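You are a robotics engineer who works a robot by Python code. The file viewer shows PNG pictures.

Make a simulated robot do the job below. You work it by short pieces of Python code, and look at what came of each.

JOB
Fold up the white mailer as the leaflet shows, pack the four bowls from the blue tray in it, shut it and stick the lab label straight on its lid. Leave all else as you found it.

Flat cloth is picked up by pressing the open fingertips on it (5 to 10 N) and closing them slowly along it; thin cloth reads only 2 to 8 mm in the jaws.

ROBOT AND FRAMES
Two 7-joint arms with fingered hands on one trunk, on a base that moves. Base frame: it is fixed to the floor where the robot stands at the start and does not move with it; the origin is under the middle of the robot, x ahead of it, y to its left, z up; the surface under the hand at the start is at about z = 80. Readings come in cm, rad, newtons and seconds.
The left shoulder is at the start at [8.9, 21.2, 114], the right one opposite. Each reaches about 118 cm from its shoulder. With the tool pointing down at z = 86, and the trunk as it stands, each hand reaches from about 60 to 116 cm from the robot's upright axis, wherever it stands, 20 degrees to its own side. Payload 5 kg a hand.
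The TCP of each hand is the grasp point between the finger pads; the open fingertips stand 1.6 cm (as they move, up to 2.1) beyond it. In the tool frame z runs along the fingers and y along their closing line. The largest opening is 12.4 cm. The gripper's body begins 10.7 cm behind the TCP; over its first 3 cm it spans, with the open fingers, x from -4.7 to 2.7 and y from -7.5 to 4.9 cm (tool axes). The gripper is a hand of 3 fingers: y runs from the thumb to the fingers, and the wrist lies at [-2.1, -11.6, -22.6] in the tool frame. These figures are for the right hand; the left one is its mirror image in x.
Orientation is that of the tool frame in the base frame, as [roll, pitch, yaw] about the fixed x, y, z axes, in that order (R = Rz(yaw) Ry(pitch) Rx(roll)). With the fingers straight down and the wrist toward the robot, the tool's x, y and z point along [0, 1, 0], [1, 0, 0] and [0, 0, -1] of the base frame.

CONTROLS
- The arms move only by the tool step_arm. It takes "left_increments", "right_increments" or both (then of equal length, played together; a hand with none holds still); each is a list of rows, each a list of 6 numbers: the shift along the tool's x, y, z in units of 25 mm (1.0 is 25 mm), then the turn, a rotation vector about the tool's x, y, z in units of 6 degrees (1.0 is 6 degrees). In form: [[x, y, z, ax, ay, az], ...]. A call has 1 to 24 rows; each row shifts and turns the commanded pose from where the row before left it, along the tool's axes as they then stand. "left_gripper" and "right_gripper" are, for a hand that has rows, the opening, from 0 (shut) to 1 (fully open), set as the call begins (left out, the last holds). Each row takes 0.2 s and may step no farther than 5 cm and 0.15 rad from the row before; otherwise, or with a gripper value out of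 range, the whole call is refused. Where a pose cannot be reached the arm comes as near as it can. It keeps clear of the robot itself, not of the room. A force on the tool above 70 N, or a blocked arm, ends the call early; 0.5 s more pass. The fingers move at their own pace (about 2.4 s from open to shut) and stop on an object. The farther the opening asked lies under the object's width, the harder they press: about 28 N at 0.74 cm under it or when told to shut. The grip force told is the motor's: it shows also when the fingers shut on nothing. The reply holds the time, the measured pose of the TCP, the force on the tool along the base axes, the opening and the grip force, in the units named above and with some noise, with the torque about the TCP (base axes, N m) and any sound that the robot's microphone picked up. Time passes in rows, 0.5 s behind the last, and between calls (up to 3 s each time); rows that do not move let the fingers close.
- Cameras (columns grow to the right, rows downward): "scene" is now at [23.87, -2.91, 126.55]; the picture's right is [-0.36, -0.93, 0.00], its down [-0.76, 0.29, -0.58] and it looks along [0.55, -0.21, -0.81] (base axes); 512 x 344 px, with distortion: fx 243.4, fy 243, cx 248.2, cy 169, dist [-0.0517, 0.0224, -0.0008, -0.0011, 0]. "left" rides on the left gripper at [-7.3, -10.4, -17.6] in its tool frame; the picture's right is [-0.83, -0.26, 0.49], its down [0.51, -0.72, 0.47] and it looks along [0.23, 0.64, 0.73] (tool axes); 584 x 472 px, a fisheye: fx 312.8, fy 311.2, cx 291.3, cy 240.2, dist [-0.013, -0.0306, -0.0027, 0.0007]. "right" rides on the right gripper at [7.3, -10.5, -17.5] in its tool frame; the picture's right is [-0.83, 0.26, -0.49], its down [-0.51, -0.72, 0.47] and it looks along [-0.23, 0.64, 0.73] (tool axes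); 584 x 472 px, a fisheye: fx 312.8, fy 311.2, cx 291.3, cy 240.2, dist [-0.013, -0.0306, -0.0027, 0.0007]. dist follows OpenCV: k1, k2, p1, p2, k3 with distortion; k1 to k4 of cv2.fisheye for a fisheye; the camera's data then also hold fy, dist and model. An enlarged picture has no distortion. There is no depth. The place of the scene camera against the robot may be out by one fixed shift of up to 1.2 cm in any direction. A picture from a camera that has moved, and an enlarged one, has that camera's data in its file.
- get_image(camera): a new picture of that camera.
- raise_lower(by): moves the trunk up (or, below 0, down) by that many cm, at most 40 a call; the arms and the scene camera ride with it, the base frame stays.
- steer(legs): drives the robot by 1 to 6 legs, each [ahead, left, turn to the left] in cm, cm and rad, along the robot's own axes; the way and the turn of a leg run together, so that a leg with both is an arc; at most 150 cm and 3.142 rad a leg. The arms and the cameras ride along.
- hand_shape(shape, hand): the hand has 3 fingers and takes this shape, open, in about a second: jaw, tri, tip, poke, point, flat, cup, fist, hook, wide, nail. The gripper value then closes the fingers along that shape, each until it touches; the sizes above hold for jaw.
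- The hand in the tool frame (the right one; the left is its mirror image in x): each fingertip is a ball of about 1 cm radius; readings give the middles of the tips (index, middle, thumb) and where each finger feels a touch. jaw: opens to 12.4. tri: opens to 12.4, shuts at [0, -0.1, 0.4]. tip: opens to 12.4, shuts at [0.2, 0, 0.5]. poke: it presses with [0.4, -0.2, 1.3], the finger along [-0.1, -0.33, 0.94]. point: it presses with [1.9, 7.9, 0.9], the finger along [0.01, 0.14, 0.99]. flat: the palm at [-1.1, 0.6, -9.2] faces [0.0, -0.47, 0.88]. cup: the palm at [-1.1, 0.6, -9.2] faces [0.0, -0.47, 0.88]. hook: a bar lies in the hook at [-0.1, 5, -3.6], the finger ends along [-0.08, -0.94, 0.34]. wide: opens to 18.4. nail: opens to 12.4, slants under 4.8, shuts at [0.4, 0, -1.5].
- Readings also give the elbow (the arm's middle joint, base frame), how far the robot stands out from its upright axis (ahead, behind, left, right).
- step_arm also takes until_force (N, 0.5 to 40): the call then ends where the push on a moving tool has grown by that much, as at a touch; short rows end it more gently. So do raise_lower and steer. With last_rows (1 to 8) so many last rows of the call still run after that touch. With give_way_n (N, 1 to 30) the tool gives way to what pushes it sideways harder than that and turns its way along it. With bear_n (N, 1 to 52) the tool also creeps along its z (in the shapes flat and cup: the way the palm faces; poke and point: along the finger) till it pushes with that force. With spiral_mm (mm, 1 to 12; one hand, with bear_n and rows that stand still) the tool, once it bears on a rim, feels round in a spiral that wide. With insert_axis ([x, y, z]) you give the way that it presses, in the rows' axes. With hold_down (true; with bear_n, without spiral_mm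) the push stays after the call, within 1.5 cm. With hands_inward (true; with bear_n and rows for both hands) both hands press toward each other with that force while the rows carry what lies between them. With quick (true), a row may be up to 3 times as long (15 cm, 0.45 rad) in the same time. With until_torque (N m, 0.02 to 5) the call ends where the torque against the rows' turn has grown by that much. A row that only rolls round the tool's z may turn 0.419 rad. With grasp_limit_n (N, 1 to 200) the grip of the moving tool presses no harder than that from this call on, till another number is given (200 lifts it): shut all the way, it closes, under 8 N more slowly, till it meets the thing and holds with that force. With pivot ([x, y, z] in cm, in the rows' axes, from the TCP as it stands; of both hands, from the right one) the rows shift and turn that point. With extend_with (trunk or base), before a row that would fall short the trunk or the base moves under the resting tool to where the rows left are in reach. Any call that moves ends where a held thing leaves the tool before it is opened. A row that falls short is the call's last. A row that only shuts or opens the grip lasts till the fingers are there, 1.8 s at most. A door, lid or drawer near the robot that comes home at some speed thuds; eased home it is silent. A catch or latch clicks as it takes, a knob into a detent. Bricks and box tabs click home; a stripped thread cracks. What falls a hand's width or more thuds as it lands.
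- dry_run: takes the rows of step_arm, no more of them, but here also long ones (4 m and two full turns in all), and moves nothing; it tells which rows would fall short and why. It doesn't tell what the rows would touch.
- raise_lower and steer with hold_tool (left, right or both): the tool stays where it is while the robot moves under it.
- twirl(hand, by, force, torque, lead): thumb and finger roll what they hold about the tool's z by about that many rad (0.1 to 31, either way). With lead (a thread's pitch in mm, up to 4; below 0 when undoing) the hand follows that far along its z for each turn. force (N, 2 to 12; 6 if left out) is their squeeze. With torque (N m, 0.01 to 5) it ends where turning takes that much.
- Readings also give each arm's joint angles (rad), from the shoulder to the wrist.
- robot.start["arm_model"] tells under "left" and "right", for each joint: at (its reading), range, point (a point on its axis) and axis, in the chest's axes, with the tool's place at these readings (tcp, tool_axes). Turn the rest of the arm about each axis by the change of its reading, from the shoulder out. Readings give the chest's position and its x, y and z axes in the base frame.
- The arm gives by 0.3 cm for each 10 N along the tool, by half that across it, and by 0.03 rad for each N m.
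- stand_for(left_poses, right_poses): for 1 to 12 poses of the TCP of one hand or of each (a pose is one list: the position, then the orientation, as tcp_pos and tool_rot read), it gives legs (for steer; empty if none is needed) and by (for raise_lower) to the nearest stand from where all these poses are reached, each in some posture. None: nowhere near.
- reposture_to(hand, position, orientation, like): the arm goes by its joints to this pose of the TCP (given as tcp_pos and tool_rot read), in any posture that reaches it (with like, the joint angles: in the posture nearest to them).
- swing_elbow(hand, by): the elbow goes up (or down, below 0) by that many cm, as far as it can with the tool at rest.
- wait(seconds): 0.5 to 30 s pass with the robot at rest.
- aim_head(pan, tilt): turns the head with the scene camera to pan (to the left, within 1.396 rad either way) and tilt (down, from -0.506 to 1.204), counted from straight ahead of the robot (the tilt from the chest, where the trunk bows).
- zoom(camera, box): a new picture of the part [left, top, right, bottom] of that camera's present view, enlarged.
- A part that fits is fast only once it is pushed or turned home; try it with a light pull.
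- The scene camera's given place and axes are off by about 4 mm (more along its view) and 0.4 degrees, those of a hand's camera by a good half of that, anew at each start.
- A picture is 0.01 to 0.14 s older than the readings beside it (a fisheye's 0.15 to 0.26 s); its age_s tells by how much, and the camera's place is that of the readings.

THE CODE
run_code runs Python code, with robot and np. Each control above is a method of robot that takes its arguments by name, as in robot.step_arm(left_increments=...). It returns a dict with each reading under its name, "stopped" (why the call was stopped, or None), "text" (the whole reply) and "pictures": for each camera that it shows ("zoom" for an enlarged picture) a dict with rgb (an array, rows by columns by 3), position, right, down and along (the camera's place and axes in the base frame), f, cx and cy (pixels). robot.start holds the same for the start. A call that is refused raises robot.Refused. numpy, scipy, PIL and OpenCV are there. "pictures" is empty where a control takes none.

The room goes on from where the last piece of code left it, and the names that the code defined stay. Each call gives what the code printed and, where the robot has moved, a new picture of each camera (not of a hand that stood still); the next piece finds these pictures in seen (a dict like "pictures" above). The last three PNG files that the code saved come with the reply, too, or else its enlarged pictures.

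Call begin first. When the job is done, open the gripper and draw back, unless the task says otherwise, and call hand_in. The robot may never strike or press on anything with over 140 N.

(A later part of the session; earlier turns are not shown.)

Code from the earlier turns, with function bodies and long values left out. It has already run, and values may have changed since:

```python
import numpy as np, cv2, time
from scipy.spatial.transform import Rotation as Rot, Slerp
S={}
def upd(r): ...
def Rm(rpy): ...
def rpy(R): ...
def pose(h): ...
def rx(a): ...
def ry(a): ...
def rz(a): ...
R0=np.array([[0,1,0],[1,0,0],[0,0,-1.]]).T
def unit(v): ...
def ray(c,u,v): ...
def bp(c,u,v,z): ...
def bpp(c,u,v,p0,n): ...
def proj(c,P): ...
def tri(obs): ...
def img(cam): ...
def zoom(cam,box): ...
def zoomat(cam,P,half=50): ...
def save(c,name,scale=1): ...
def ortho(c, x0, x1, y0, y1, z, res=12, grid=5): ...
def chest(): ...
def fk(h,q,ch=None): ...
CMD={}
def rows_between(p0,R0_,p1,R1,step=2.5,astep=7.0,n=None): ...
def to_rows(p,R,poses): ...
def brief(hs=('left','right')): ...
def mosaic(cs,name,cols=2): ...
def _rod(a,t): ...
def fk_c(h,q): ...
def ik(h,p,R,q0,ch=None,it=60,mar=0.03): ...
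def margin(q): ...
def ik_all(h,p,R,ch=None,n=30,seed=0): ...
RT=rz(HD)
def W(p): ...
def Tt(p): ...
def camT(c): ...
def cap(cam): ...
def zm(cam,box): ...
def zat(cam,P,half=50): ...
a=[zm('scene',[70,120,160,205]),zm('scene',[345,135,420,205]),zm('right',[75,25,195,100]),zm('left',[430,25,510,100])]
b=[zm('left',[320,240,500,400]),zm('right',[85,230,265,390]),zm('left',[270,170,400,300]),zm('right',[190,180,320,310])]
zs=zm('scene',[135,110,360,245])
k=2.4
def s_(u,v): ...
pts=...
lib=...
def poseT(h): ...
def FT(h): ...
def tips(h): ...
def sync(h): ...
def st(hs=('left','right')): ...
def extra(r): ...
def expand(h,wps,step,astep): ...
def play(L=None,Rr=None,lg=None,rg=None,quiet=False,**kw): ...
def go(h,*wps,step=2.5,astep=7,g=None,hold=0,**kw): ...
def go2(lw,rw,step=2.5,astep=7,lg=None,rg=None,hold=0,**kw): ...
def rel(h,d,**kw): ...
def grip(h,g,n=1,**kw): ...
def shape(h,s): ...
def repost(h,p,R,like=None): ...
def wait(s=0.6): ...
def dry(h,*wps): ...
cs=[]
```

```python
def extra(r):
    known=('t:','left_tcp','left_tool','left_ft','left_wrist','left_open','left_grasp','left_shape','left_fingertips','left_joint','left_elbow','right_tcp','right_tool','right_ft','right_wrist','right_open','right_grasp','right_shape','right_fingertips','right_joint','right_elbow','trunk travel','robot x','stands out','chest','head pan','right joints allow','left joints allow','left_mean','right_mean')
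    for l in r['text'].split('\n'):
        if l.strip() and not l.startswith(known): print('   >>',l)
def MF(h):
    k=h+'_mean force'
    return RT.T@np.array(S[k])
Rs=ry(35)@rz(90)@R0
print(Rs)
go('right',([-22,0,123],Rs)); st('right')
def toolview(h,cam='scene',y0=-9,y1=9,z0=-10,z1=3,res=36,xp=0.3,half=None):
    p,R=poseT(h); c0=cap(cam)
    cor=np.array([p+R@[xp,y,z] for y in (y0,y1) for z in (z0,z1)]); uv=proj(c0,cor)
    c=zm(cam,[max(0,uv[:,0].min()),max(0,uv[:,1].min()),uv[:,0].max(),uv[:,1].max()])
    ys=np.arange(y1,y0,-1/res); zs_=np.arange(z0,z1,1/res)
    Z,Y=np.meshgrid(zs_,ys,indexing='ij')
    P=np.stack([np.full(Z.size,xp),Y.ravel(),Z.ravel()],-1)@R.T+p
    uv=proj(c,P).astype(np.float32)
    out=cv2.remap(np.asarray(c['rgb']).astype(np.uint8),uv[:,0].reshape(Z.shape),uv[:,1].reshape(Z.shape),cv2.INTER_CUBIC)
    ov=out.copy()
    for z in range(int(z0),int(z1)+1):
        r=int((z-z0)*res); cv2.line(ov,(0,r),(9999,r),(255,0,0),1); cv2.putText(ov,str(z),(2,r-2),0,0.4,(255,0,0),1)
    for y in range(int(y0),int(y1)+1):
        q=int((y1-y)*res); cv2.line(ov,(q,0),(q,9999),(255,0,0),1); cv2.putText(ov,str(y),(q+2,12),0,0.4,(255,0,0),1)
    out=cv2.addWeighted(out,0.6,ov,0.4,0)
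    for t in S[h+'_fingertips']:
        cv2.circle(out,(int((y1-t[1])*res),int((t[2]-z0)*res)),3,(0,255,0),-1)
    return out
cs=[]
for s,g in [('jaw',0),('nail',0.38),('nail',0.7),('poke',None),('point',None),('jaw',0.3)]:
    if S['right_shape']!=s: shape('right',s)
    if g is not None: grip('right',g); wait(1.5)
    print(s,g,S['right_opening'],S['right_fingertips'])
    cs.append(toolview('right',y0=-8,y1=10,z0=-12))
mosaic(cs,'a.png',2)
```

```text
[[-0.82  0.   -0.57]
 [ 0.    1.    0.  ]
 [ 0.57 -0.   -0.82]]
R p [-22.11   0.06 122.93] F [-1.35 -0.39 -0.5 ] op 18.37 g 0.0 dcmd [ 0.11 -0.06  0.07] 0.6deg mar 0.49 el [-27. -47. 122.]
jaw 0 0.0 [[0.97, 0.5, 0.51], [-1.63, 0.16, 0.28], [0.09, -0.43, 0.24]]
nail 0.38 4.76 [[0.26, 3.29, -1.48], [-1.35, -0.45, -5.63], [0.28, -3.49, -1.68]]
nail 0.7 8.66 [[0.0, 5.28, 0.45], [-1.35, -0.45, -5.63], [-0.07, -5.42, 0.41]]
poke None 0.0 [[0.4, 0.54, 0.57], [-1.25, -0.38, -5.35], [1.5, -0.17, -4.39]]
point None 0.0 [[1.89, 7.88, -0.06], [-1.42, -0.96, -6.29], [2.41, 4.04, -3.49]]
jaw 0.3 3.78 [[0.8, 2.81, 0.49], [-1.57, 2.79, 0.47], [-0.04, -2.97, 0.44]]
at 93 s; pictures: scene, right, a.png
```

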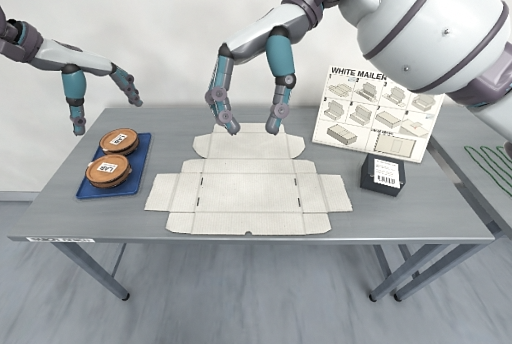

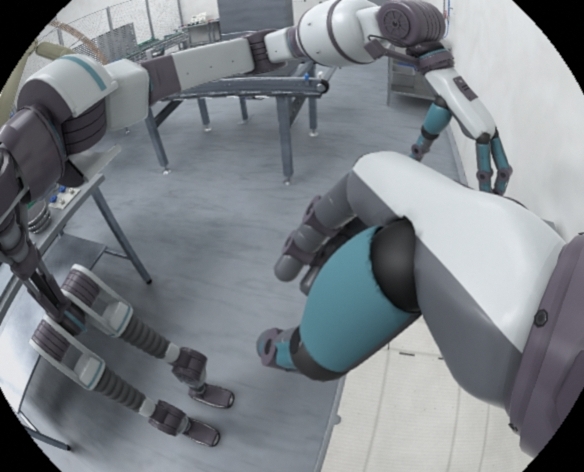

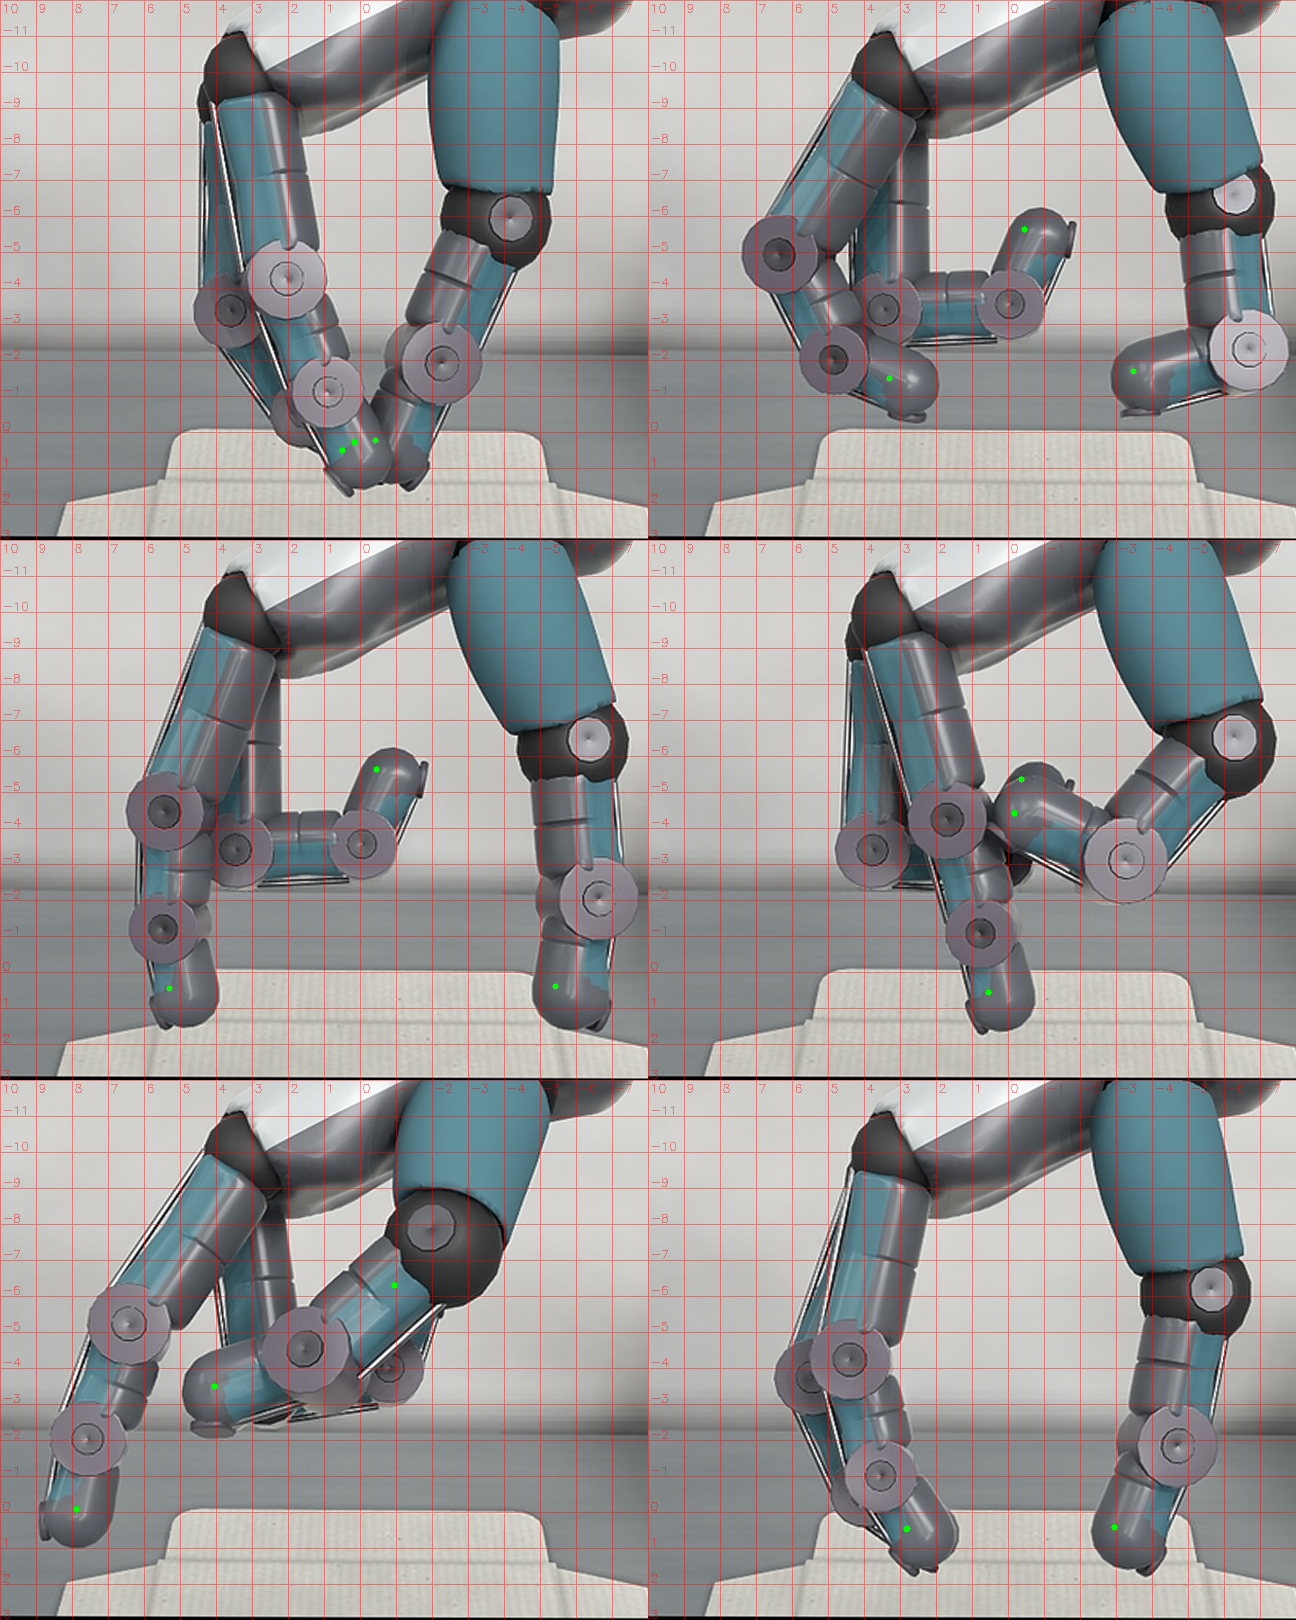

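```python
go('right',([-12,-30,112],rz(60)@R0))
shape('left','poke')
RL=rz(-90)@R0
go('left',([-2,20,100],RL),([-13.5,28,86],RL))
def touch(h,d=(0,0,-1),dist=5,f=3,step=0.25,**kw):
    r=go(h,(CMD[h][0]+unit(d)*dist,None),step=step,until_force=f,**kw); return r
go('left',([-13.5,28,83],RL))
r=touch('left',dist=2.5,step=0.12); wait(); print(r['text']); st('left'); print(tips('left')[0],MF('left'))
rel('left',[0,0,3]); go('left',([0,8,85],RL),([0,8,83],RL))
r=touch('left',dist=2.5,step=0.12); wait(); st('left'); print(tips('left')[0],MF('left'))
```

```text
>> stopped in row 16 (left hand): the force on the tool changed by as much as was asked; the commanded pose now lies on the row's line, as far along as the tool got
   >> left_touch: [[-0.82, 0.55, 1.48], -, -]
t: 105.9
left_tcp_pos: [56.53, 32.45, 81.47]
left_tool_rot: [3.141, 0.0, -0.354]
left_ft_force: [-0.6, 1.0, 0.1]
left_wrist_torque: [0.03, -0.03, 0.0]
left_opening: 0.01
left_grasp_force: 0.1
left_shape: poke
left_fingertips: [[-0.47, 0.17, 0.39], [1.31, -0.4, -5.59], [-0.76, -0.52, -5.06]]
left_joint angles: [1.155, 1.105, -1.091, 1.791, 1.777, -1.058, -1.136]
left_elbow: [36.41, 77.28, 112.9]
right_tcp_pos: [37.92, -22.67, 111.97]
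right_tool_rot: [-3.141, 0.003, 2.261]
right_ft_force: [0.1, -0.6, 0.4]
right_wrist_torque: [0.03, 0.02, 0.0]
right_opening: 3.78
right_grasp_force: 0.0
right_shape: jaw
right_fingertips: [[0.8, 2.81, 0.49], [-1.57, 2.79, 0.47], [-0.04, -2.84, 0.41]]
right_joint angles: [1.525, 1.286, -0.949, 2.025, 1.775, -1.197, -0.37]
right_elbow: [-11.18, -42.6, 124.21]
left joints allow a turn about the tool's z of: [2.443, -3.491]
trunk travel left (down, up): [-48.2, 8.2]
robot x, y, heading: [-8.1, 27.16, -0.362]
stands out: [67.0, 26.0, 71.5, 75.1]
chest position: [-4.4, 25.6, 129.99]
chest axes: [[0.8674, -0.3258, -0.3761], [0.3516, 0.9361, 0.0], [0.3521, -0.1322, 0.9266]]
head pan, tilt: [0.0, 0.801]
stopped in row 16 (left hand): the force on the tool changed by as much as was asked; the commanded pose now lies on the row's line, as far along as the tool got
L p [-13.57  27.96  81.51] F [ 0.13 -0.91  2.5 ] op 0.01 g 0.2 dcmd [-0.    0.01 -0.04] 0.1deg mar 0.72 el [-48.  63. 113.]
[-14.07  27.84  81.14] [-0.12  0.24  1.25]
   >> left_touch: [[-0.81, 0.52, 1.48], -, -]
   >> stopped in row 12 (left hand): the force on the tool changed by as much as was asked; the commanded pose now lies on the row's line, as far along as the tool got
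L p [ 0.13  8.01 81.73] F [-0.24  0.66  0.2 ] op 0.01 g 0.1 dcmd [-0.03 -0.01  0.02] 0.1deg mar 0.88 el [-33.  47. 107.]
[-0.38  7.85 81.35] [-0.16  0.01  0.04]
at 113 s; pictures: scene, right, left
```

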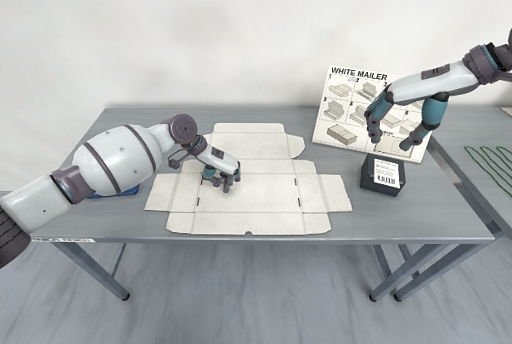

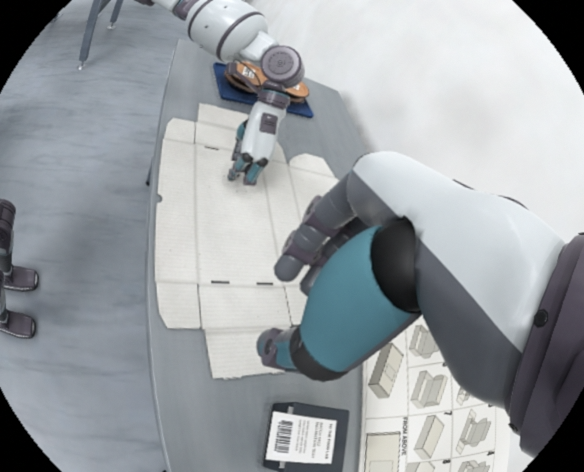

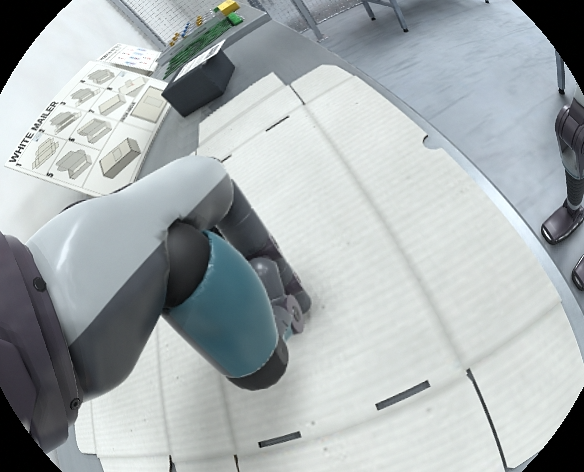

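```python
lib = r'''
def ori(yaw=0,tilt=0,roll=0): return rz(yaw)@rx(roll)@ry(-tilt)@R0
def at(h,c,R,i=0,tip=None):
    t=np.array(S[h+'_fingertips'][i]) if tip is None else np.array(tip)
    return (np.array(c,float)-R@t,R)
def press(h,n=10,rows=6,hold=True,d=(0,0,-1),**kw):
    R=CMD[h][1]; ax=[float(x) for x in R.T@unit(d)]
    a={h+'_increments':[[0]*6]*rows,'bear_n':n,'insert_axis':ax}
    if hold: a['hold_down']=True
    a.update(kw)
    r=upd(robot.step_arm(**a)); extra(r); sync(h); return r
def top(x0=-30,x1=42,y0=-40,y1=40,z=80.25,res=14,name='a.png',grid=2,cam='scene'):
    c0=cap(cam); uv=proj(c0,[[x,y,z] for x in (x0,x1) for y in (y0,y1)]); H,Wd=c0['rgb'].shape[:2]
    c=zm(cam,[max(0,uv[:,0].min()),max(0,uv[:,1].min()),min(Wd,uv[:,0].max()),min(H,uv[:,1].max())])
    save(ortho(c,x0,x1,y0,y1,z,res=res,grid=grid),name); return c
'''
open('lib4.py','w').write(lib); exec(lib)
rel('left',[0,0,1.5])
RL=ori(-90,20)
go('left',at('left',[1,0,82.2],RL))
r=touch('left',dist=2,step=0.15); st('left'); print(tips('left')[0])
rel('left',[0,0,-0.2],hold=3); st('left'); print(MF('left'))
rel('left',[-5,0,0],step=0.5); st('left'); 
top()
```

```text
>> left_touch: [[-0.64, 0.42, 1.5], -, -]
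   >> stopped in row 10 (left hand): the force on the tool changed by as much as was asked; the commanded pose now lies on the row's line, as far along as the tool got
L p [ 1.4   0.37 81.7 ] F [0.69 1.   1.2 ] op 0.01 g 0.1 dcmd [0. 0. 0.] 0.0deg mar 0.93 el [-33.  43. 102.]
[ 1.04 -0.   81.45]
   >> left_touch: [[-0.73, 0.57, 1.46], -, -]
L p [ 1.43  0.25 81.55] F [ 1.17 -0.85  6.1 ] op 0.01 g 0.1 dcmd [-0.03  0.12 -0.05] 0.2deg mar 0.93 el [-33.  43. 102.]
[ 0.45 -0.04  6.4 ]
   >> left_touch: [[-0.79, 0.49, 1.42], -, -]
L p [-3.67  0.48 81.48] F [2.37 1.95 6.1 ] op 0.01 g 0.1 dcmd [ 0.07 -0.11  0.02] 0.4deg mar 1.00 el [-36.  46. 101.]
at 121 s; pictures: scene, left, a.png
```

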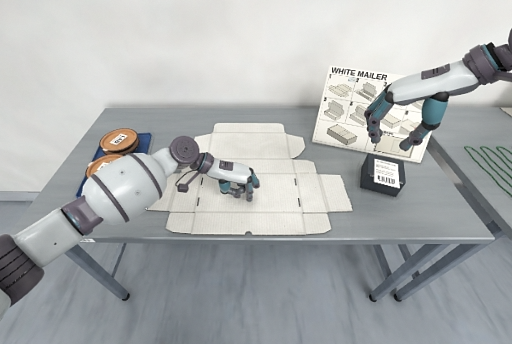

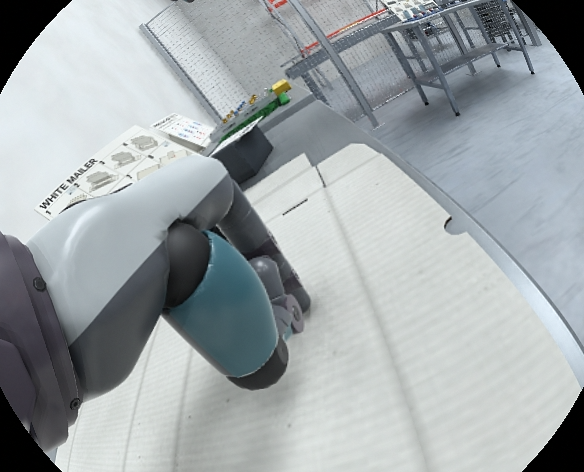

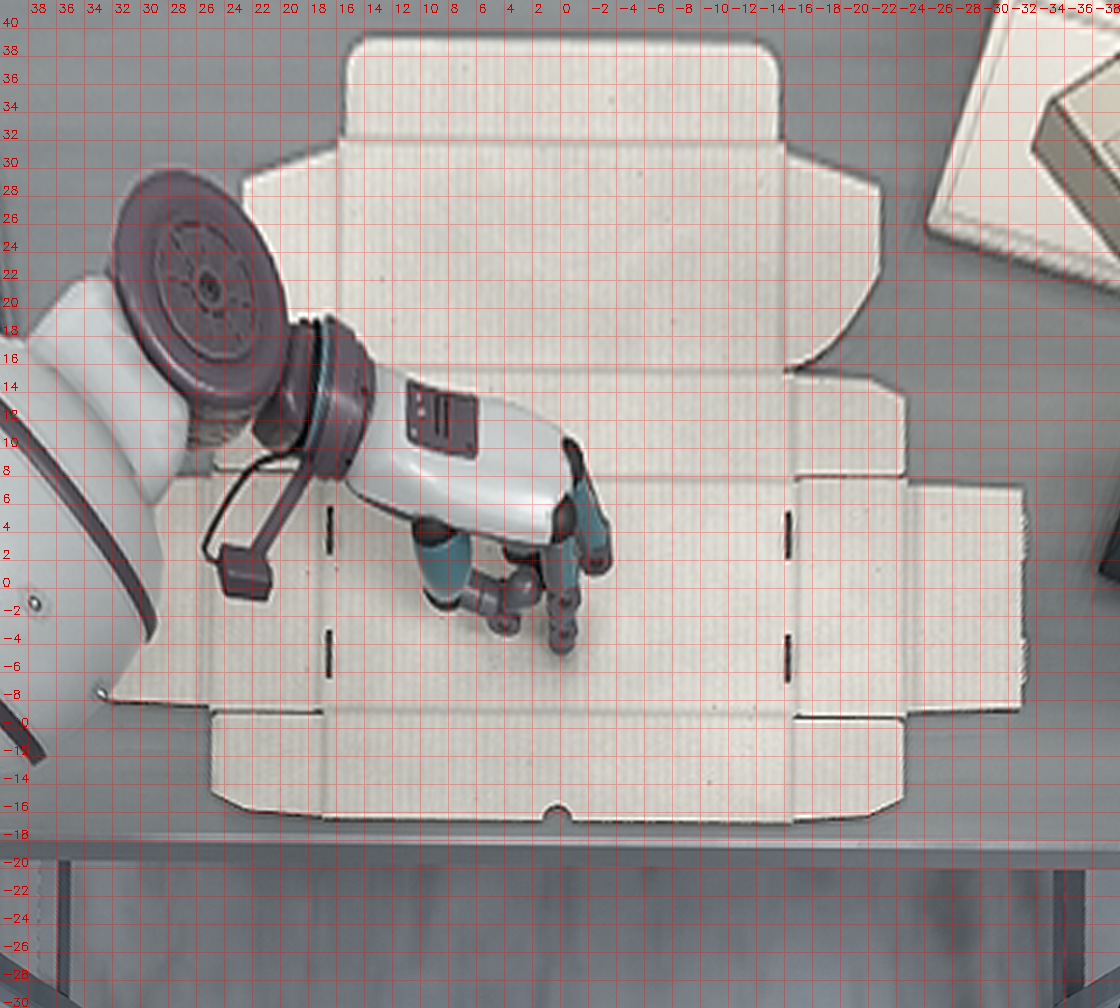

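```python
rel('left',[0,0,5])
shape('left','jaw')
RL=ori(-90,0)
go('left',([1,0,85],RL),([1,0,82.5],RL),g=1)
r=touch('left',dist=2,step=0.15); st('left'); print(tips('left'))
rel('left',[0,0,-0.25],hold=3); st('left'); print(MF('left'))
rel('left',[-5,0,0],step=0.5); st('left'); 
top()
```

```text
>> left_touch: [-, [0.94, 7.52, 1.6], -]
   >> stopped in row 6 (left hand): the force on the tool changed by as much as was asked; the commanded pose now lies on the row's line, as far along as the tool got
L p [ 0.99 -0.11 81.85] F [-0.14  0.37  0.7 ] op 11.62 g 0.0 dcmd [0. 0. 0.] 0.0deg mar 0.90 el [-29.  42. 107.]
[[ 0.07 -7.22 81.6 ]
 [ 2.56 -7.33 81.41]
 [ 1.05  7.06 81.62]]
   >> left_touch: [-, [1.07, 7.44, 1.6], -]
L p [ 0.97 -0.13 81.84] F [-0.49  0.46  3.8 ] op 11.63 g 0.1 dcmd [ 0.02  0.02 -0.24] 0.4deg mar 0.90 el [-29.  42. 106.]
[-0.66  0.59  3.66]
   >> left_touch: [-, [1.11, 7.51, 1.67], -]
L p [-3.88 -0.01 81.76] F [2.55 0.31 4.  ] op 11.63 g 0.0 dcmd [-0.13 -0.1  -0.16] 0.7deg mar 0.93 el [-32.  44. 105.]
at 130 s; pictures: scene, left, a.png
```

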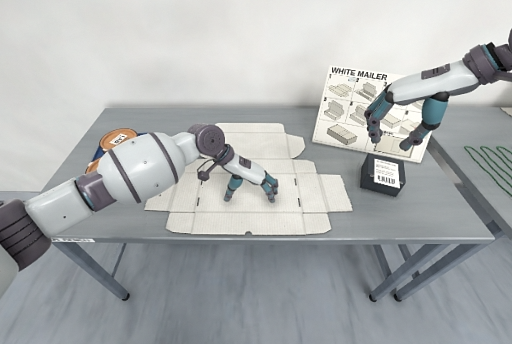

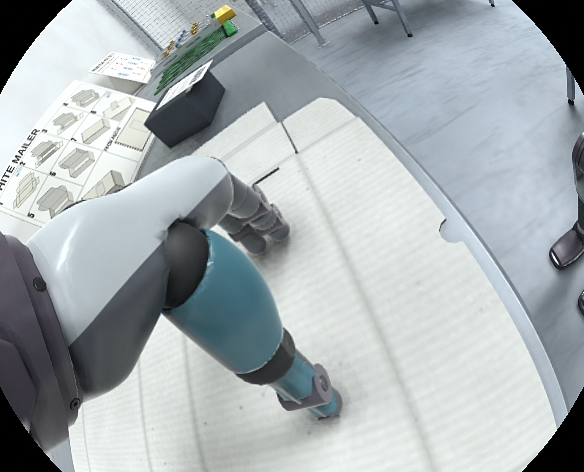

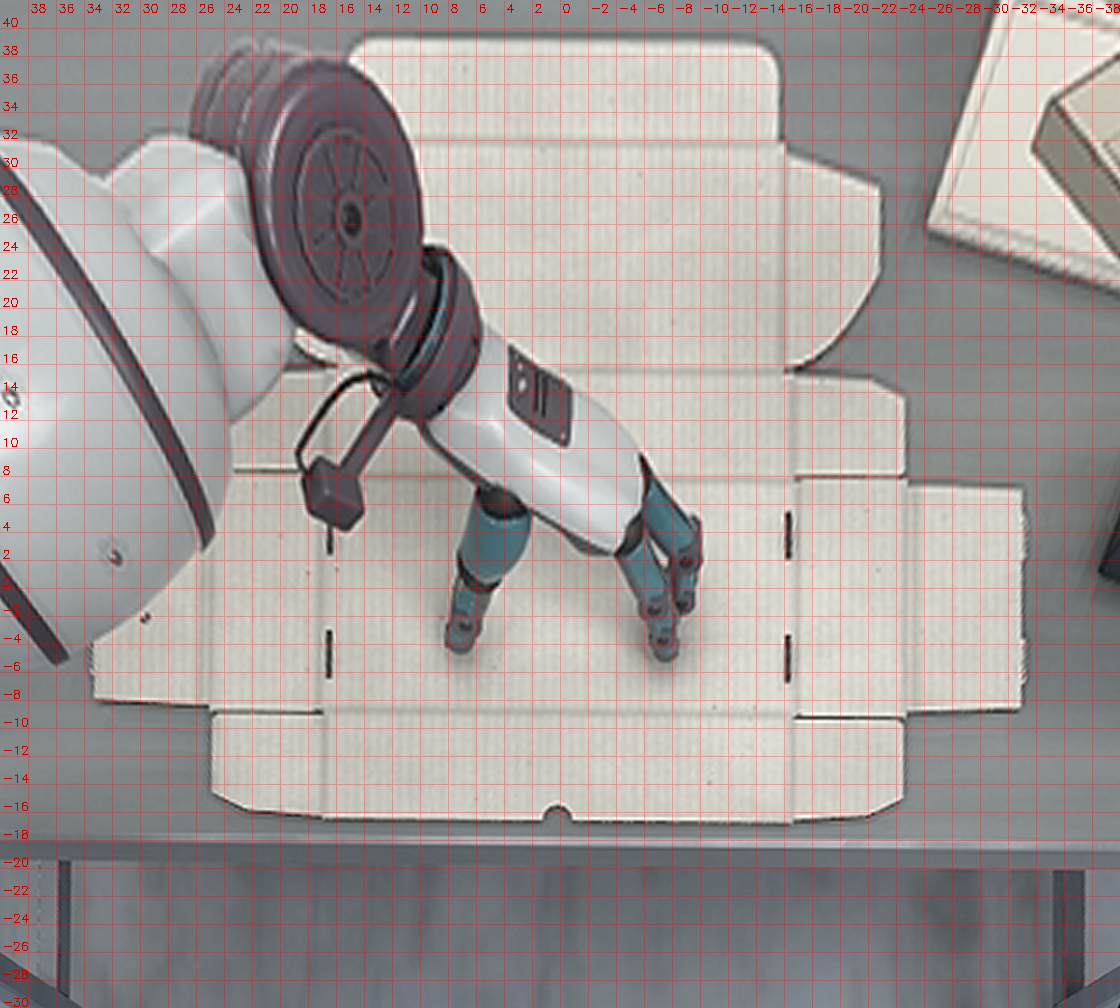

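```python
rel('left',[0,0,3])
shape('left','wide')
go('left',([1,0,84],RL),g=1); wait(1); print(S['left_fingertips'])
go('left',([1,0,80.4],RL))
r=touch('left',dist=2,step=0.15); st('left'); print(tips('left'))
rel('left',[0,0,-0.3],hold=3); st('left'); print(MF('left'))
rel('left',[-5,0,0],step=0.5); st('left'); 
top()
```

```text
[[-0.87, 10.14, -1.91], [1.6, 10.2, -1.81], [0.0, -10.31, -2.01]]
   >> left_touch: [-, [1.41, 10.72, -0.77], -]
   >> stopped in row 9 (left hand): the force on the tool changed by as much as was asked; the commanded pose now lies on the row's line, as far along as the tool got
L p [ 1.08  0.08 79.48] F [-0.16  0.15  0.8 ] op 18.37 g 0.1 dcmd [0. 0. 0.] 0.0deg mar 0.90 el [-30.  41. 105.]
[[  0.27 -10.05  81.45]
 [  2.72 -10.12  81.45]
 [  1.04  10.4   81.43]]
   >> left_touch: [-, [1.34, 10.77, -0.74], [0.01, -10.34, -1.04]]
L p [ 1.11  0.07 79.44] F [0.24 1.37 3.8 ] op 18.37 g 0.0 dcmd [-0.03  0.01 -0.26] 0.2deg mar 0.90 el [-30.  41. 105.]
[0.15 0.95 4.65]
   >> left_touch: [-, [1.24, 10.71, -0.8], [0.08, -10.3, -1.03]]
L p [-3.84 -0.01 79.34] F [1.45 0.11 4.5 ] op 18.41 g 0.1 dcmd [-0.08  0.09 -0.16] 0.4deg mar 0.95 el [-32.  44. 105.]
at 142 s; pictures: scene, left, a.png
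```

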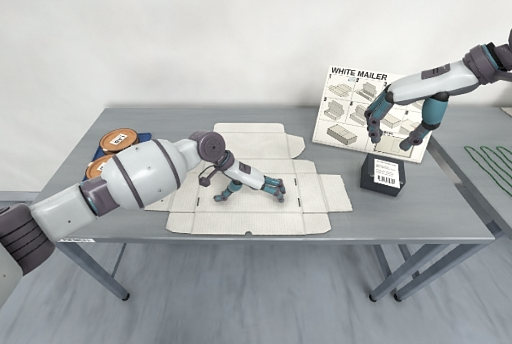

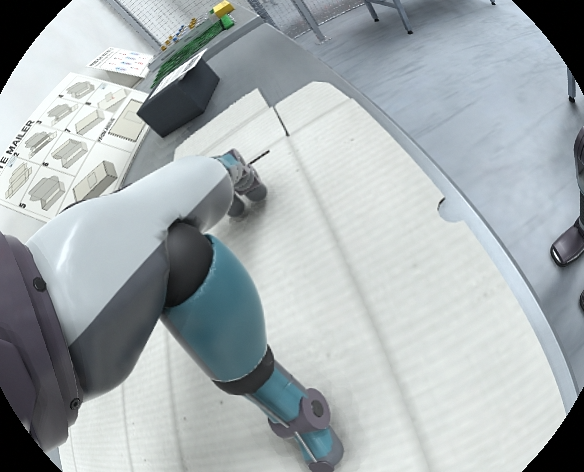

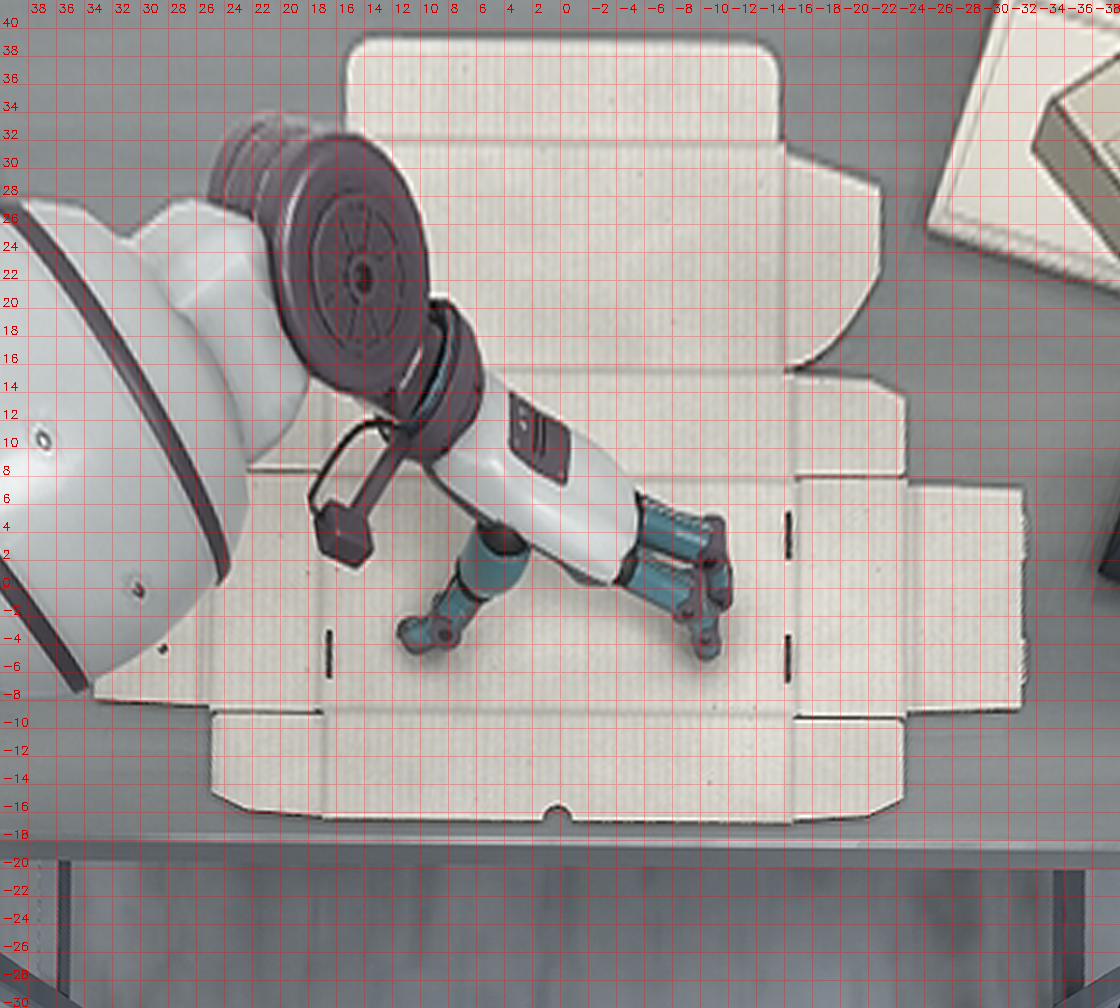

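```python
rel('left',[0,0,3])
RL=ori(-90,8)
go('left',at('left',[2,0.5,84],RL,2),at('left',[2,0.5,82],RL,2))
r=touch('left',dist=2,step=0.15); st('left'); print(tips('left'))
rel('left',[0,0,-0.6],hold=3); st('left'); print(MF('left'))
for i in range(2):
    rel('left',[-2.5,0,0],step=0.5,hold=3); st('left'); print(MF('left'))
top()
```

```text
>> left_touch: [-, -, [0.02, -10.47, -0.98]]
   >> stopped in row 8 (left hand): the force on the tool changed by as much as was asked; the commanded pose now lies on the row's line, as far along as the tool got
L p [ 1.92 -9.95 80.43] F [0.56 0.21 1.2 ] op 18.4 g 0.0 dcmd [0. 0. 0.] 0.0deg mar 0.75 el [-28.  35. 104.]
[[  1.07 -19.78  83.55]
 [  3.41 -19.87  83.38]
 [  1.9    0.53  81.19]]
   >> left_touch: [-, -, [0.05, -10.46, -1.21]]
L p [  2.   -10.06  80.29] F [-0.62 -0.34  7.  ] op 18.4 g 0.0 dcmd [-0.09  0.12 -0.46] 0.6deg mar 0.75 el [-28.  34. 104.]
[-0.34 -1.56  6.84]
   >> left_touch: [-, -, [-0.13, -10.39, -1.12]]
L p [-0.47 -9.97 80.44] F [ 3.39 -1.09  6.3 ] op 18.4 g 0.0 dcmd [-0.12  0.02 -0.61] 0.6deg mar 0.78 el [-29.  36. 103.]
[ 2.06 -0.38  5.88]
   >> left_touch: [-, -, [0.0, -10.36, -1.12]]
L p [-2.99 -9.72 80.34] F [ 2.15 -0.91  6.2 ] op 18.39 g 0.0 dcmd [-0.09 -0.22 -0.51] 0.9deg mar 0.81 el [-30.  38. 102.]
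[ 2.73 -0.87  6.58]
at 151 s; pictures: scene, left, a.png
```

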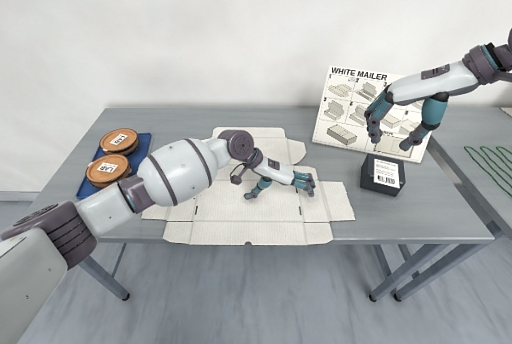

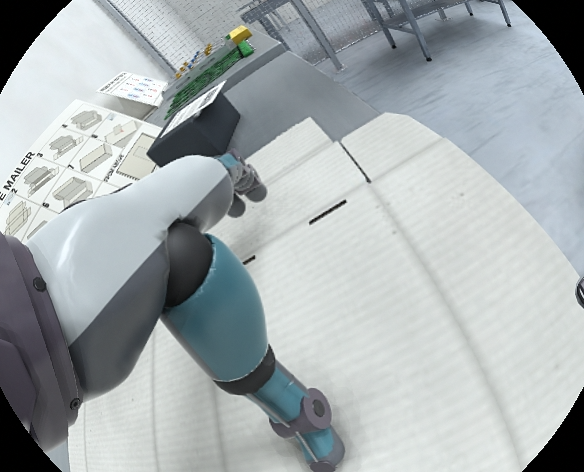

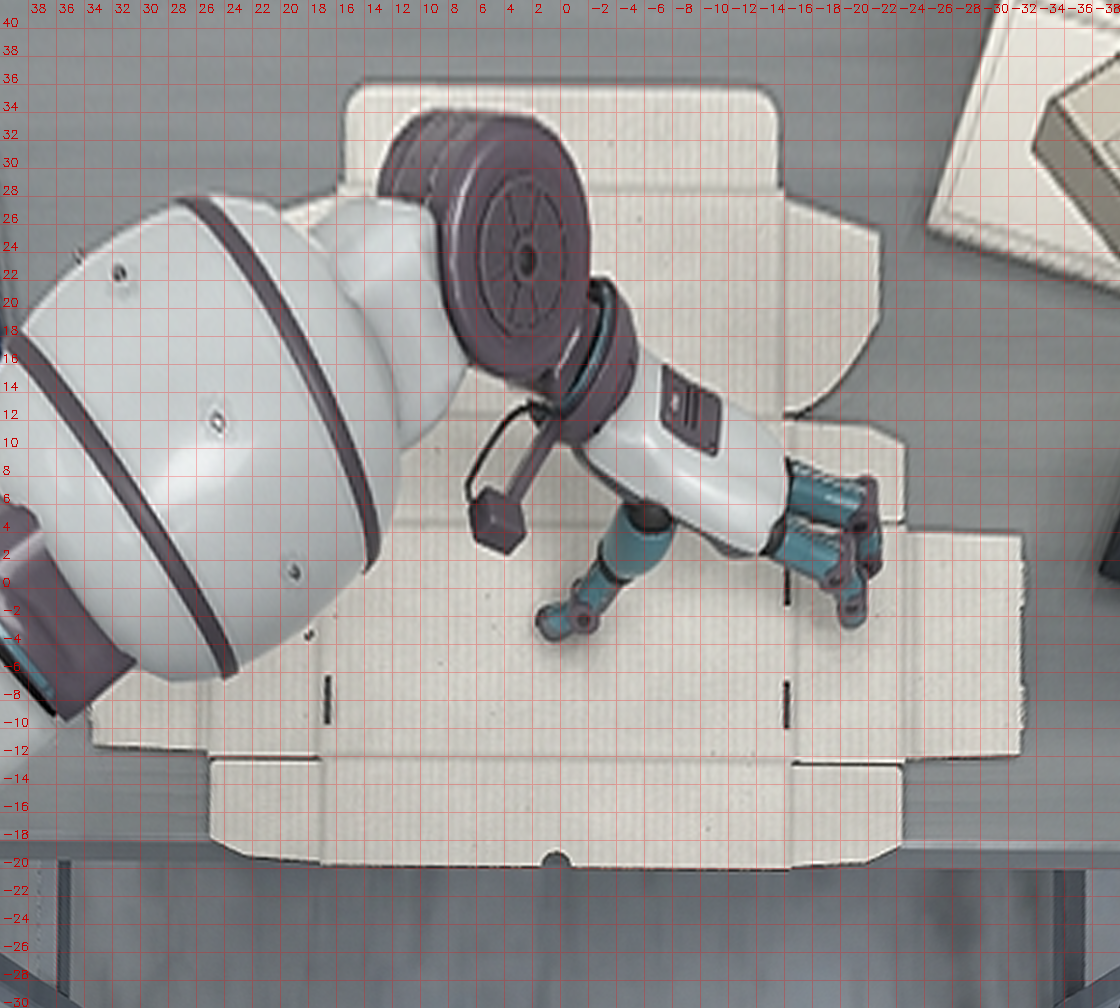

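```python
rel('left',[-3,0,0],step=0.5,hold=3); rel('left',[0.8,0,0],step=0.4); rel('left',[0,0,4])
lib = r'''
class Box:
    def __init__(s):
        s.o=np.array([0,0,80.15]); s.yaw=0
        s.a=dict(front=0,back=0,lid=0,tuck=0)
        for k in 'LR':
            for n in ('earF','earB','dust','out','spine','inn'): s.a[n+k]=0
    def frames(s,**ov):
        a=dict(s.a); a.update(ov); F={}
        def child(par,hp,u,ang):
            # par=(o,e1,e2,n); hinge at local hp, outward local direction u; folds toward +n
            o,e1,e2,n=par; U=u[0]*e1+u[1]*e2; V=np.cross(n,U); t=np.radians(ang)
            return (o+hp[0]*e1+hp[1]*e2, U*np.cos(t)+n*np.sin(t), V, n*np.cos(t)-U*np.sin(t))
        R=rz(s.yaw); F['base']=(s.o,R[:,0],R[:,1],R[:,2])
        F['front']=child(F['base'],(-8.35,0),(-1,0),a['front'])
        F['back']=child(F['base'],(8.35,0),(1,0),a['back'])
        F['lid']=child(F['back'],(7.7,0),(1,0),a['lid'])
        F['tuck']=child(F['lid'],(16.3,0),(1,0),a['tuck'])
        for k,g in (('L',1),('R',-1)):
            F['earF'+k]=child(F['front'],(0,-g*16.7),(0,-g),a['earF'+k])
            F['earB'+k]=child(F['back'],(0,g*16.7),(0,g),a['earB'+k])
            F['dust'+k]=child(F['lid'],(0,g*15.85),(0,g),a['dust'+k])
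            F['out'+k]=child(F['base'],(0,g*17.0),(0,g),a['out'+k])
            F['spine'+k]=child(F['out'+k],(7.8,0),(1,0),a['spine'+k])
            F['inn'+k]=child(F['spine'+k],(0.75,0),(1,0),a['inn'+k])
        return F
    def polys(s,**ov):
        F=s.frames(**ov); out={}
        for n,f in F.items():
            out[n]=np.array([f[0]+p[0]*f[1]+p[1]*f[2] for p in POLY[n]])
        return out
    def pt(s,name,u,v,w=0,**ov):
        f=s.frames(**ov)[name]; return f[0]+u*f[1]+v*f[2]+w*f[3]
    def L(s,p): return s.o*np.array([1,1,0])+rz(s.yaw)@np.array(p,float)
    def loc(s,p): return rz(-s.yaw)@(np.array(p,float)-s.o*np.array([1,1,0]))
def _rect(l,w): return [(0,-w),(l,-w),(l,w),(0,w)]
POLY={'base':[(-8.35,-17),(8.35,-17),(8.35,17),(-8.35,17)],'front':_rect(7.8,16.7),'back':_rect(7.7,16.7),'lid':_rect(16.3,15.9),
 'tuck':[(0,-15.5),(5.4,-15.4),(6.8,-14.8),(7.3,-13.5),(7.3,13.5),(6.8,14.8),(5.4,15.4),(0,15.5)]}
_ear=[(0,0.25),(7.6,0.25),(8,0.6),(8,5.9),(5.4,7.1),(0,7.6)]
_dust=[(0,0.25),(1.6,0.8),(3.2,2),(5,4.1),(6.8,7.1),(6.8,13.3),(0,15.6)]
for k,g in (('L',1),('R',-1)):
    POLY['earF'+k]=[(u,g*v) for u,v in _ear]; POLY['earB'+k]=[(u,-g*v) for u,v in _ear]; POLY['dust'+k]=[(u,-g*v) for u,v in _dust]
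    POLY['out'+k]=_rect(7.8,8.35); POLY['spine'+k]=_rect(0.75,8.05); POLY['inn'+k]=[(0,-8.05),(7.6,-7.85),(7.6,7.85),(0,8.05)]
def poly_dist(f,poly,P):
    d=P-f[0]; uv=np.stack([d@f[1],d@f[2]],-1); w=d@f[3]
    Q=np.array(poly,float); A=Q; Bq=np.roll(Q,-1,0); E=Bq-A
    D=uv[:,None,:]-A[None]; t=np.clip((D*E).sum(-1)/(E*E).sum(-1),0,1)
    de=np.linalg.norm(D-t[...,None]*E,axis=-1).min(1)
    cr=E[None,:,0]*D[...,1]-E[None,:,1]*D[...,0]; ins=(cr>=0).all(1)|(cr<=0).all(1)
    de[ins]=0
    return np.hypot(de,w)
def hand_chains(sh,op=0):
    I=lambda xs,ys: float(np.interp(op,xs,ys))
    midc=[(-1.6,4.0,-9.3,1.2),(-1.5,4.1,-3.4,1.05),(-1.4,0.5,-3.5,0.95),(-1.3,-0.4,-5.5,0.95)]
    if sh=='poke':
        ch=dict(index=[(0.7,3.8,-10,1.2),(0.55,2.1,-4.3,1.1),(0.45,1.2,-1.1,0.95),(0.4,0.45,0.55,0.95)],middle=midc,
          thumb=[(0.5,-3.4,-11.5,1.9),(0.8,-5.7,-6.5,1.4),(1.3,-2.8,-3.1,1.2),(1.5,-0.2,-4.4,1.05)])
    elif sh=='point':
        ch=dict(index=[(0.7,3.8,-10,1.2),(1.3,6.9,-5.2,1.1),(1.7,8.0,-2.0,0.95),(1.9,7.9,-0.1,0.95)],middle=[(-1.6,4.0,-9.3,1.2),(-1.5,3.3,-3.4,1.05),(-1.4,-0.3,-4,0.95),(-1.3,-1,-6.3,0.95)],
          thumb=[(0.5,-3.4,-11.5,1.9),(2,-1.8,-7.2,1.5),(2.3,1.8,-4.4,1.2),(2.5,4.2,-3.3,1.05)])
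    elif sh=='wide':
        ch=dict(index=[(0.7,3.8,-10,1.2),(0.8,8.8,-7,1.1),(0.85,10.1,-3.8,0.95),(0.85,10.1,-1.9,0.95)],middle=[(-1.6,4.0,-9.3,1.2),(-1.6,9.7,-7.2,1.05),(-1.6,10.5,-3.8,0.95),(-1.6,10.15,-1.8,0.95)],
          thumb=[(0.5,-3.4,-11.5,1.9),(0.3,-5.7,-6.5,1.4),(0,-8.2,-3,1.2),(0,-10.3,-2,1.05)])
    else:
        xs=[0,3.8,8.66,12.4]
        ch=dict(index=[(0.7,3.8,-10,1.2),(0.8,I(xs,[2.5,4.8,5.9,7.2]),I(xs,[-4.3,-4.3,-4.5,-5.2]),1.1),(0.8,I(xs,[1.4,4,5.95,7.6]),I(xs,[-1.1,-1,-1.2,-1.6]),0.95),(0.8,op/2+0.9,0.5,0.95)],
          middle=[(-1.6,4.0,-9.3,1.2),(-1.6,I(xs,[4.1,5.9,7,8]),I(xs,[-3.4,-3.8,-4.2,-4.8]),1.05),(-1.6,I(xs,[2.1,4.4,6.3,7.8]),I(xs,[-0.6,-0.7,-1.1,-1.4]),0.95),(-1.6,op/2+0.9,0.5,0.95)],
          thumb=[(0.5,-3.4,-11.5,1.9),(0.2,I(xs,[-3.7,-5.1,-5.8,-5.8]),-6.2,1.4),(0,I(xs,[-1.8,-4.2,-6.15,-6.7]),-2,1.2),(0,-op/2-1.05,0.35,1.05)])
        if sh in('tip','nail'): ch['middle']=midc; ch['index']=[(0.4,)+c[1:] for c in ch['index']]
        if sh=='nail' and op<5.5:
            d=(op-4.8)/2
            ch['index']=[(0.7,3.8,-10,1.2),(0.5,6.8+d*0.6,-5,1.1),(0.3,5.3+d,-2,0.95),(0.26,3.29+d,-1.48,0.95)]
            ch['thumb']=[(0.5,-3.4,-11.5,1.9),(0.3,-5.7+d*0.5,-6.5,1.4),(0.3,-6.2+d,-2.3,1.2),(0.28,-3.49+d,-1.68,1.05)]
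    ch['palm1']=[(0.6,2.4,-10.3,2.0),(-0.2,-5.5,-15.5,2.6)]; ch['palm2']=[(-1.8,2.4,-10,2.0),(-2.0,-5.5,-15.5,2.6)]
    ch['wrist']=[(-2.1,-7.5,-17.2,3.6),(-2.1,-11.6,-22.6,5.5)]; ch['cam']=[(1.5,-8.5,-18.5,1),(7.5,-11.2,-18.3,2.4)]
    return ch
def hand_pts(h,p,R,sh,op=0,ch=None):
    out={}
    for n,c in (ch or hand_chains(sh,op)).items():
        c=np.array(c,float); L=[]
        for a,b in zip(c[:-1],c[1:]):
            m=max(2,int(np.linalg.norm(a[:3]-b[:3])/0.7)+1); L.append(a+(b-a)*np.linspace(0,1,m)[:,None])
        L=np.vstack(L)
        if h=='left': L[:,0]*=-1
        out[n]=(L[:,:3]@R.T+p,L[:,3])
    return out
XE=-17.9
def table_dist(P):
    dx=XE-P[:,0]; dz=P[:,2]-80; dz2=76.5-P[:,2]
    v=np.maximum(dz,dz2)
    return np.where((dx>0)&(v>0),np.hypot(dx,v),np.maximum(dx,v))
def clear(h,pr,sh,op=0,lim=0.8,skip=(),box=None,**ov):
    box=box or B
    hp=hand_pts(h,pr[0],pr[1],sh,op); F=box.frames(**ov); res=[]
    for n,(P,r) in hp.items():
        d=(table_dist(P)-r).min()
        if d<lim: res.append('%s-table %.1f'%(n,d))
        for k,f in F.items():
            if k in skip: continue
            dd=poly_dist(f,POLY[k],P)-r-0.12; i=dd.argmin()
            if dd[i]<lim: res.append('%s[%d/%d]-%s %.1f'%(n,i,len(P)-1,k,dd[i]))
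    return res
def hh(pl,shl,opl,pr,shr,opr):
    a=hand_pts('left',*pl,shl,opl); b=hand_pts('right',*pr,shr,opr); best=(99,'','')
    for n,(P,r) in a.items():
        for m,(Q,s) in b.items():
            d=(np.linalg.norm(P[:,None]-Q[None],axis=-1)-r[:,None]-s[None]).min()
            if d<best[0]: best=(round(float(d),1),n,m)
    return best
def overlay(c,scale=1,names=None,hands=False,**ov):
    im=np.ascontiguousarray(np.asarray(c['rgb']).astype(np.uint8))
    if scale!=1: im=cv2.resize(im,None,fx=scale,fy=scale,interpolation=cv2.INTER_CUBIC)
    o=im.copy()
    for n,P in B.polys(**ov).items():
        if names and n not in names: continue
        Q=np.vstack([np.linspace(a,b,8) for a,b in zip(P,np.roll(P,-1,0))])
        if ((Q-c['position'])@c['along']).min()<1: continue
        uv=(proj(c,Q)+0.5)*scale-0.5
        cv2.polylines(o,[np.round(uv*16).astype(np.int32)],True,(255,0,0),1,cv2.LINE_AA,4)
    if hands:
        for h in ('left','right'):
            for t in tips(h):
                if (t-c['position'])@c['along']>1:
                    uv=(proj(c,t)[0]+0.5)*scale-0.5; cv2.circle(o,(int(uv[0]),int(uv[1])),3,(0,255,0),-1)
    return cv2.addWeighted(im,0.45,o,0.55,0)
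def ikT(h,p,R,q0=None): return ik(h,W(p),RT@R,S[h+'_joint angles'] if q0 is None else q0)
def ikpath(h,ps,q0=None,every=1):
    q=np.array(S[h+'_joint angles'] if q0 is None else q0); 
    for i,(p,R) in enumerate(ps):
        q,ok=ikT(h,p,R,q)
        if i%every==0 or not ok or i==len(ps)-1:
            pts=fk(h,q)[2]; print(i,ok,'m%.2f'%margin(q),q,'el',Tt(pts[3]).round(0),'wr',Tt(pts[5]).round(0))
    return q
def view(cam='scene',ctr=None,rad=(14,36,14),ov=True,scale=2,**k):
    ctr=B.L([3,0,84]) if ctr is None else np.array(ctr,float)
    c0=cap(cam); H,Wd=c0['rgb'].shape[:2]
    uv=proj(c0,[ctr+np.array([a*rad[0],b*rad[1],c*rad[2]]) for a in(-1,1) for b in (-1,1) for c in (-0.4,1)])
    c=zm(cam,[max(0,uv[:,0].min()),max(0,uv[:,1].min()),min(Wd,uv[:,0].max()),min(H,uv[:,1].max())])
    return c
'''
open('lib5.py','w').write(lib); exec(lib)
B=Box(); B.o[:2]=[-6.7,0.7]; B.yaw=-0.55
go('left',([-3,14,92],ori(-90,0)))
c=view(); save(overlay(c,2.4,hands=True),'a.png')
```

```text
>> left_touch: [-, -, [0.05, -10.34, -1.03]]
   >> left_touch: [-, -, [-0.38, -10.41, -1.19]]
at 158 s; pictures: scene, left, a.png
```

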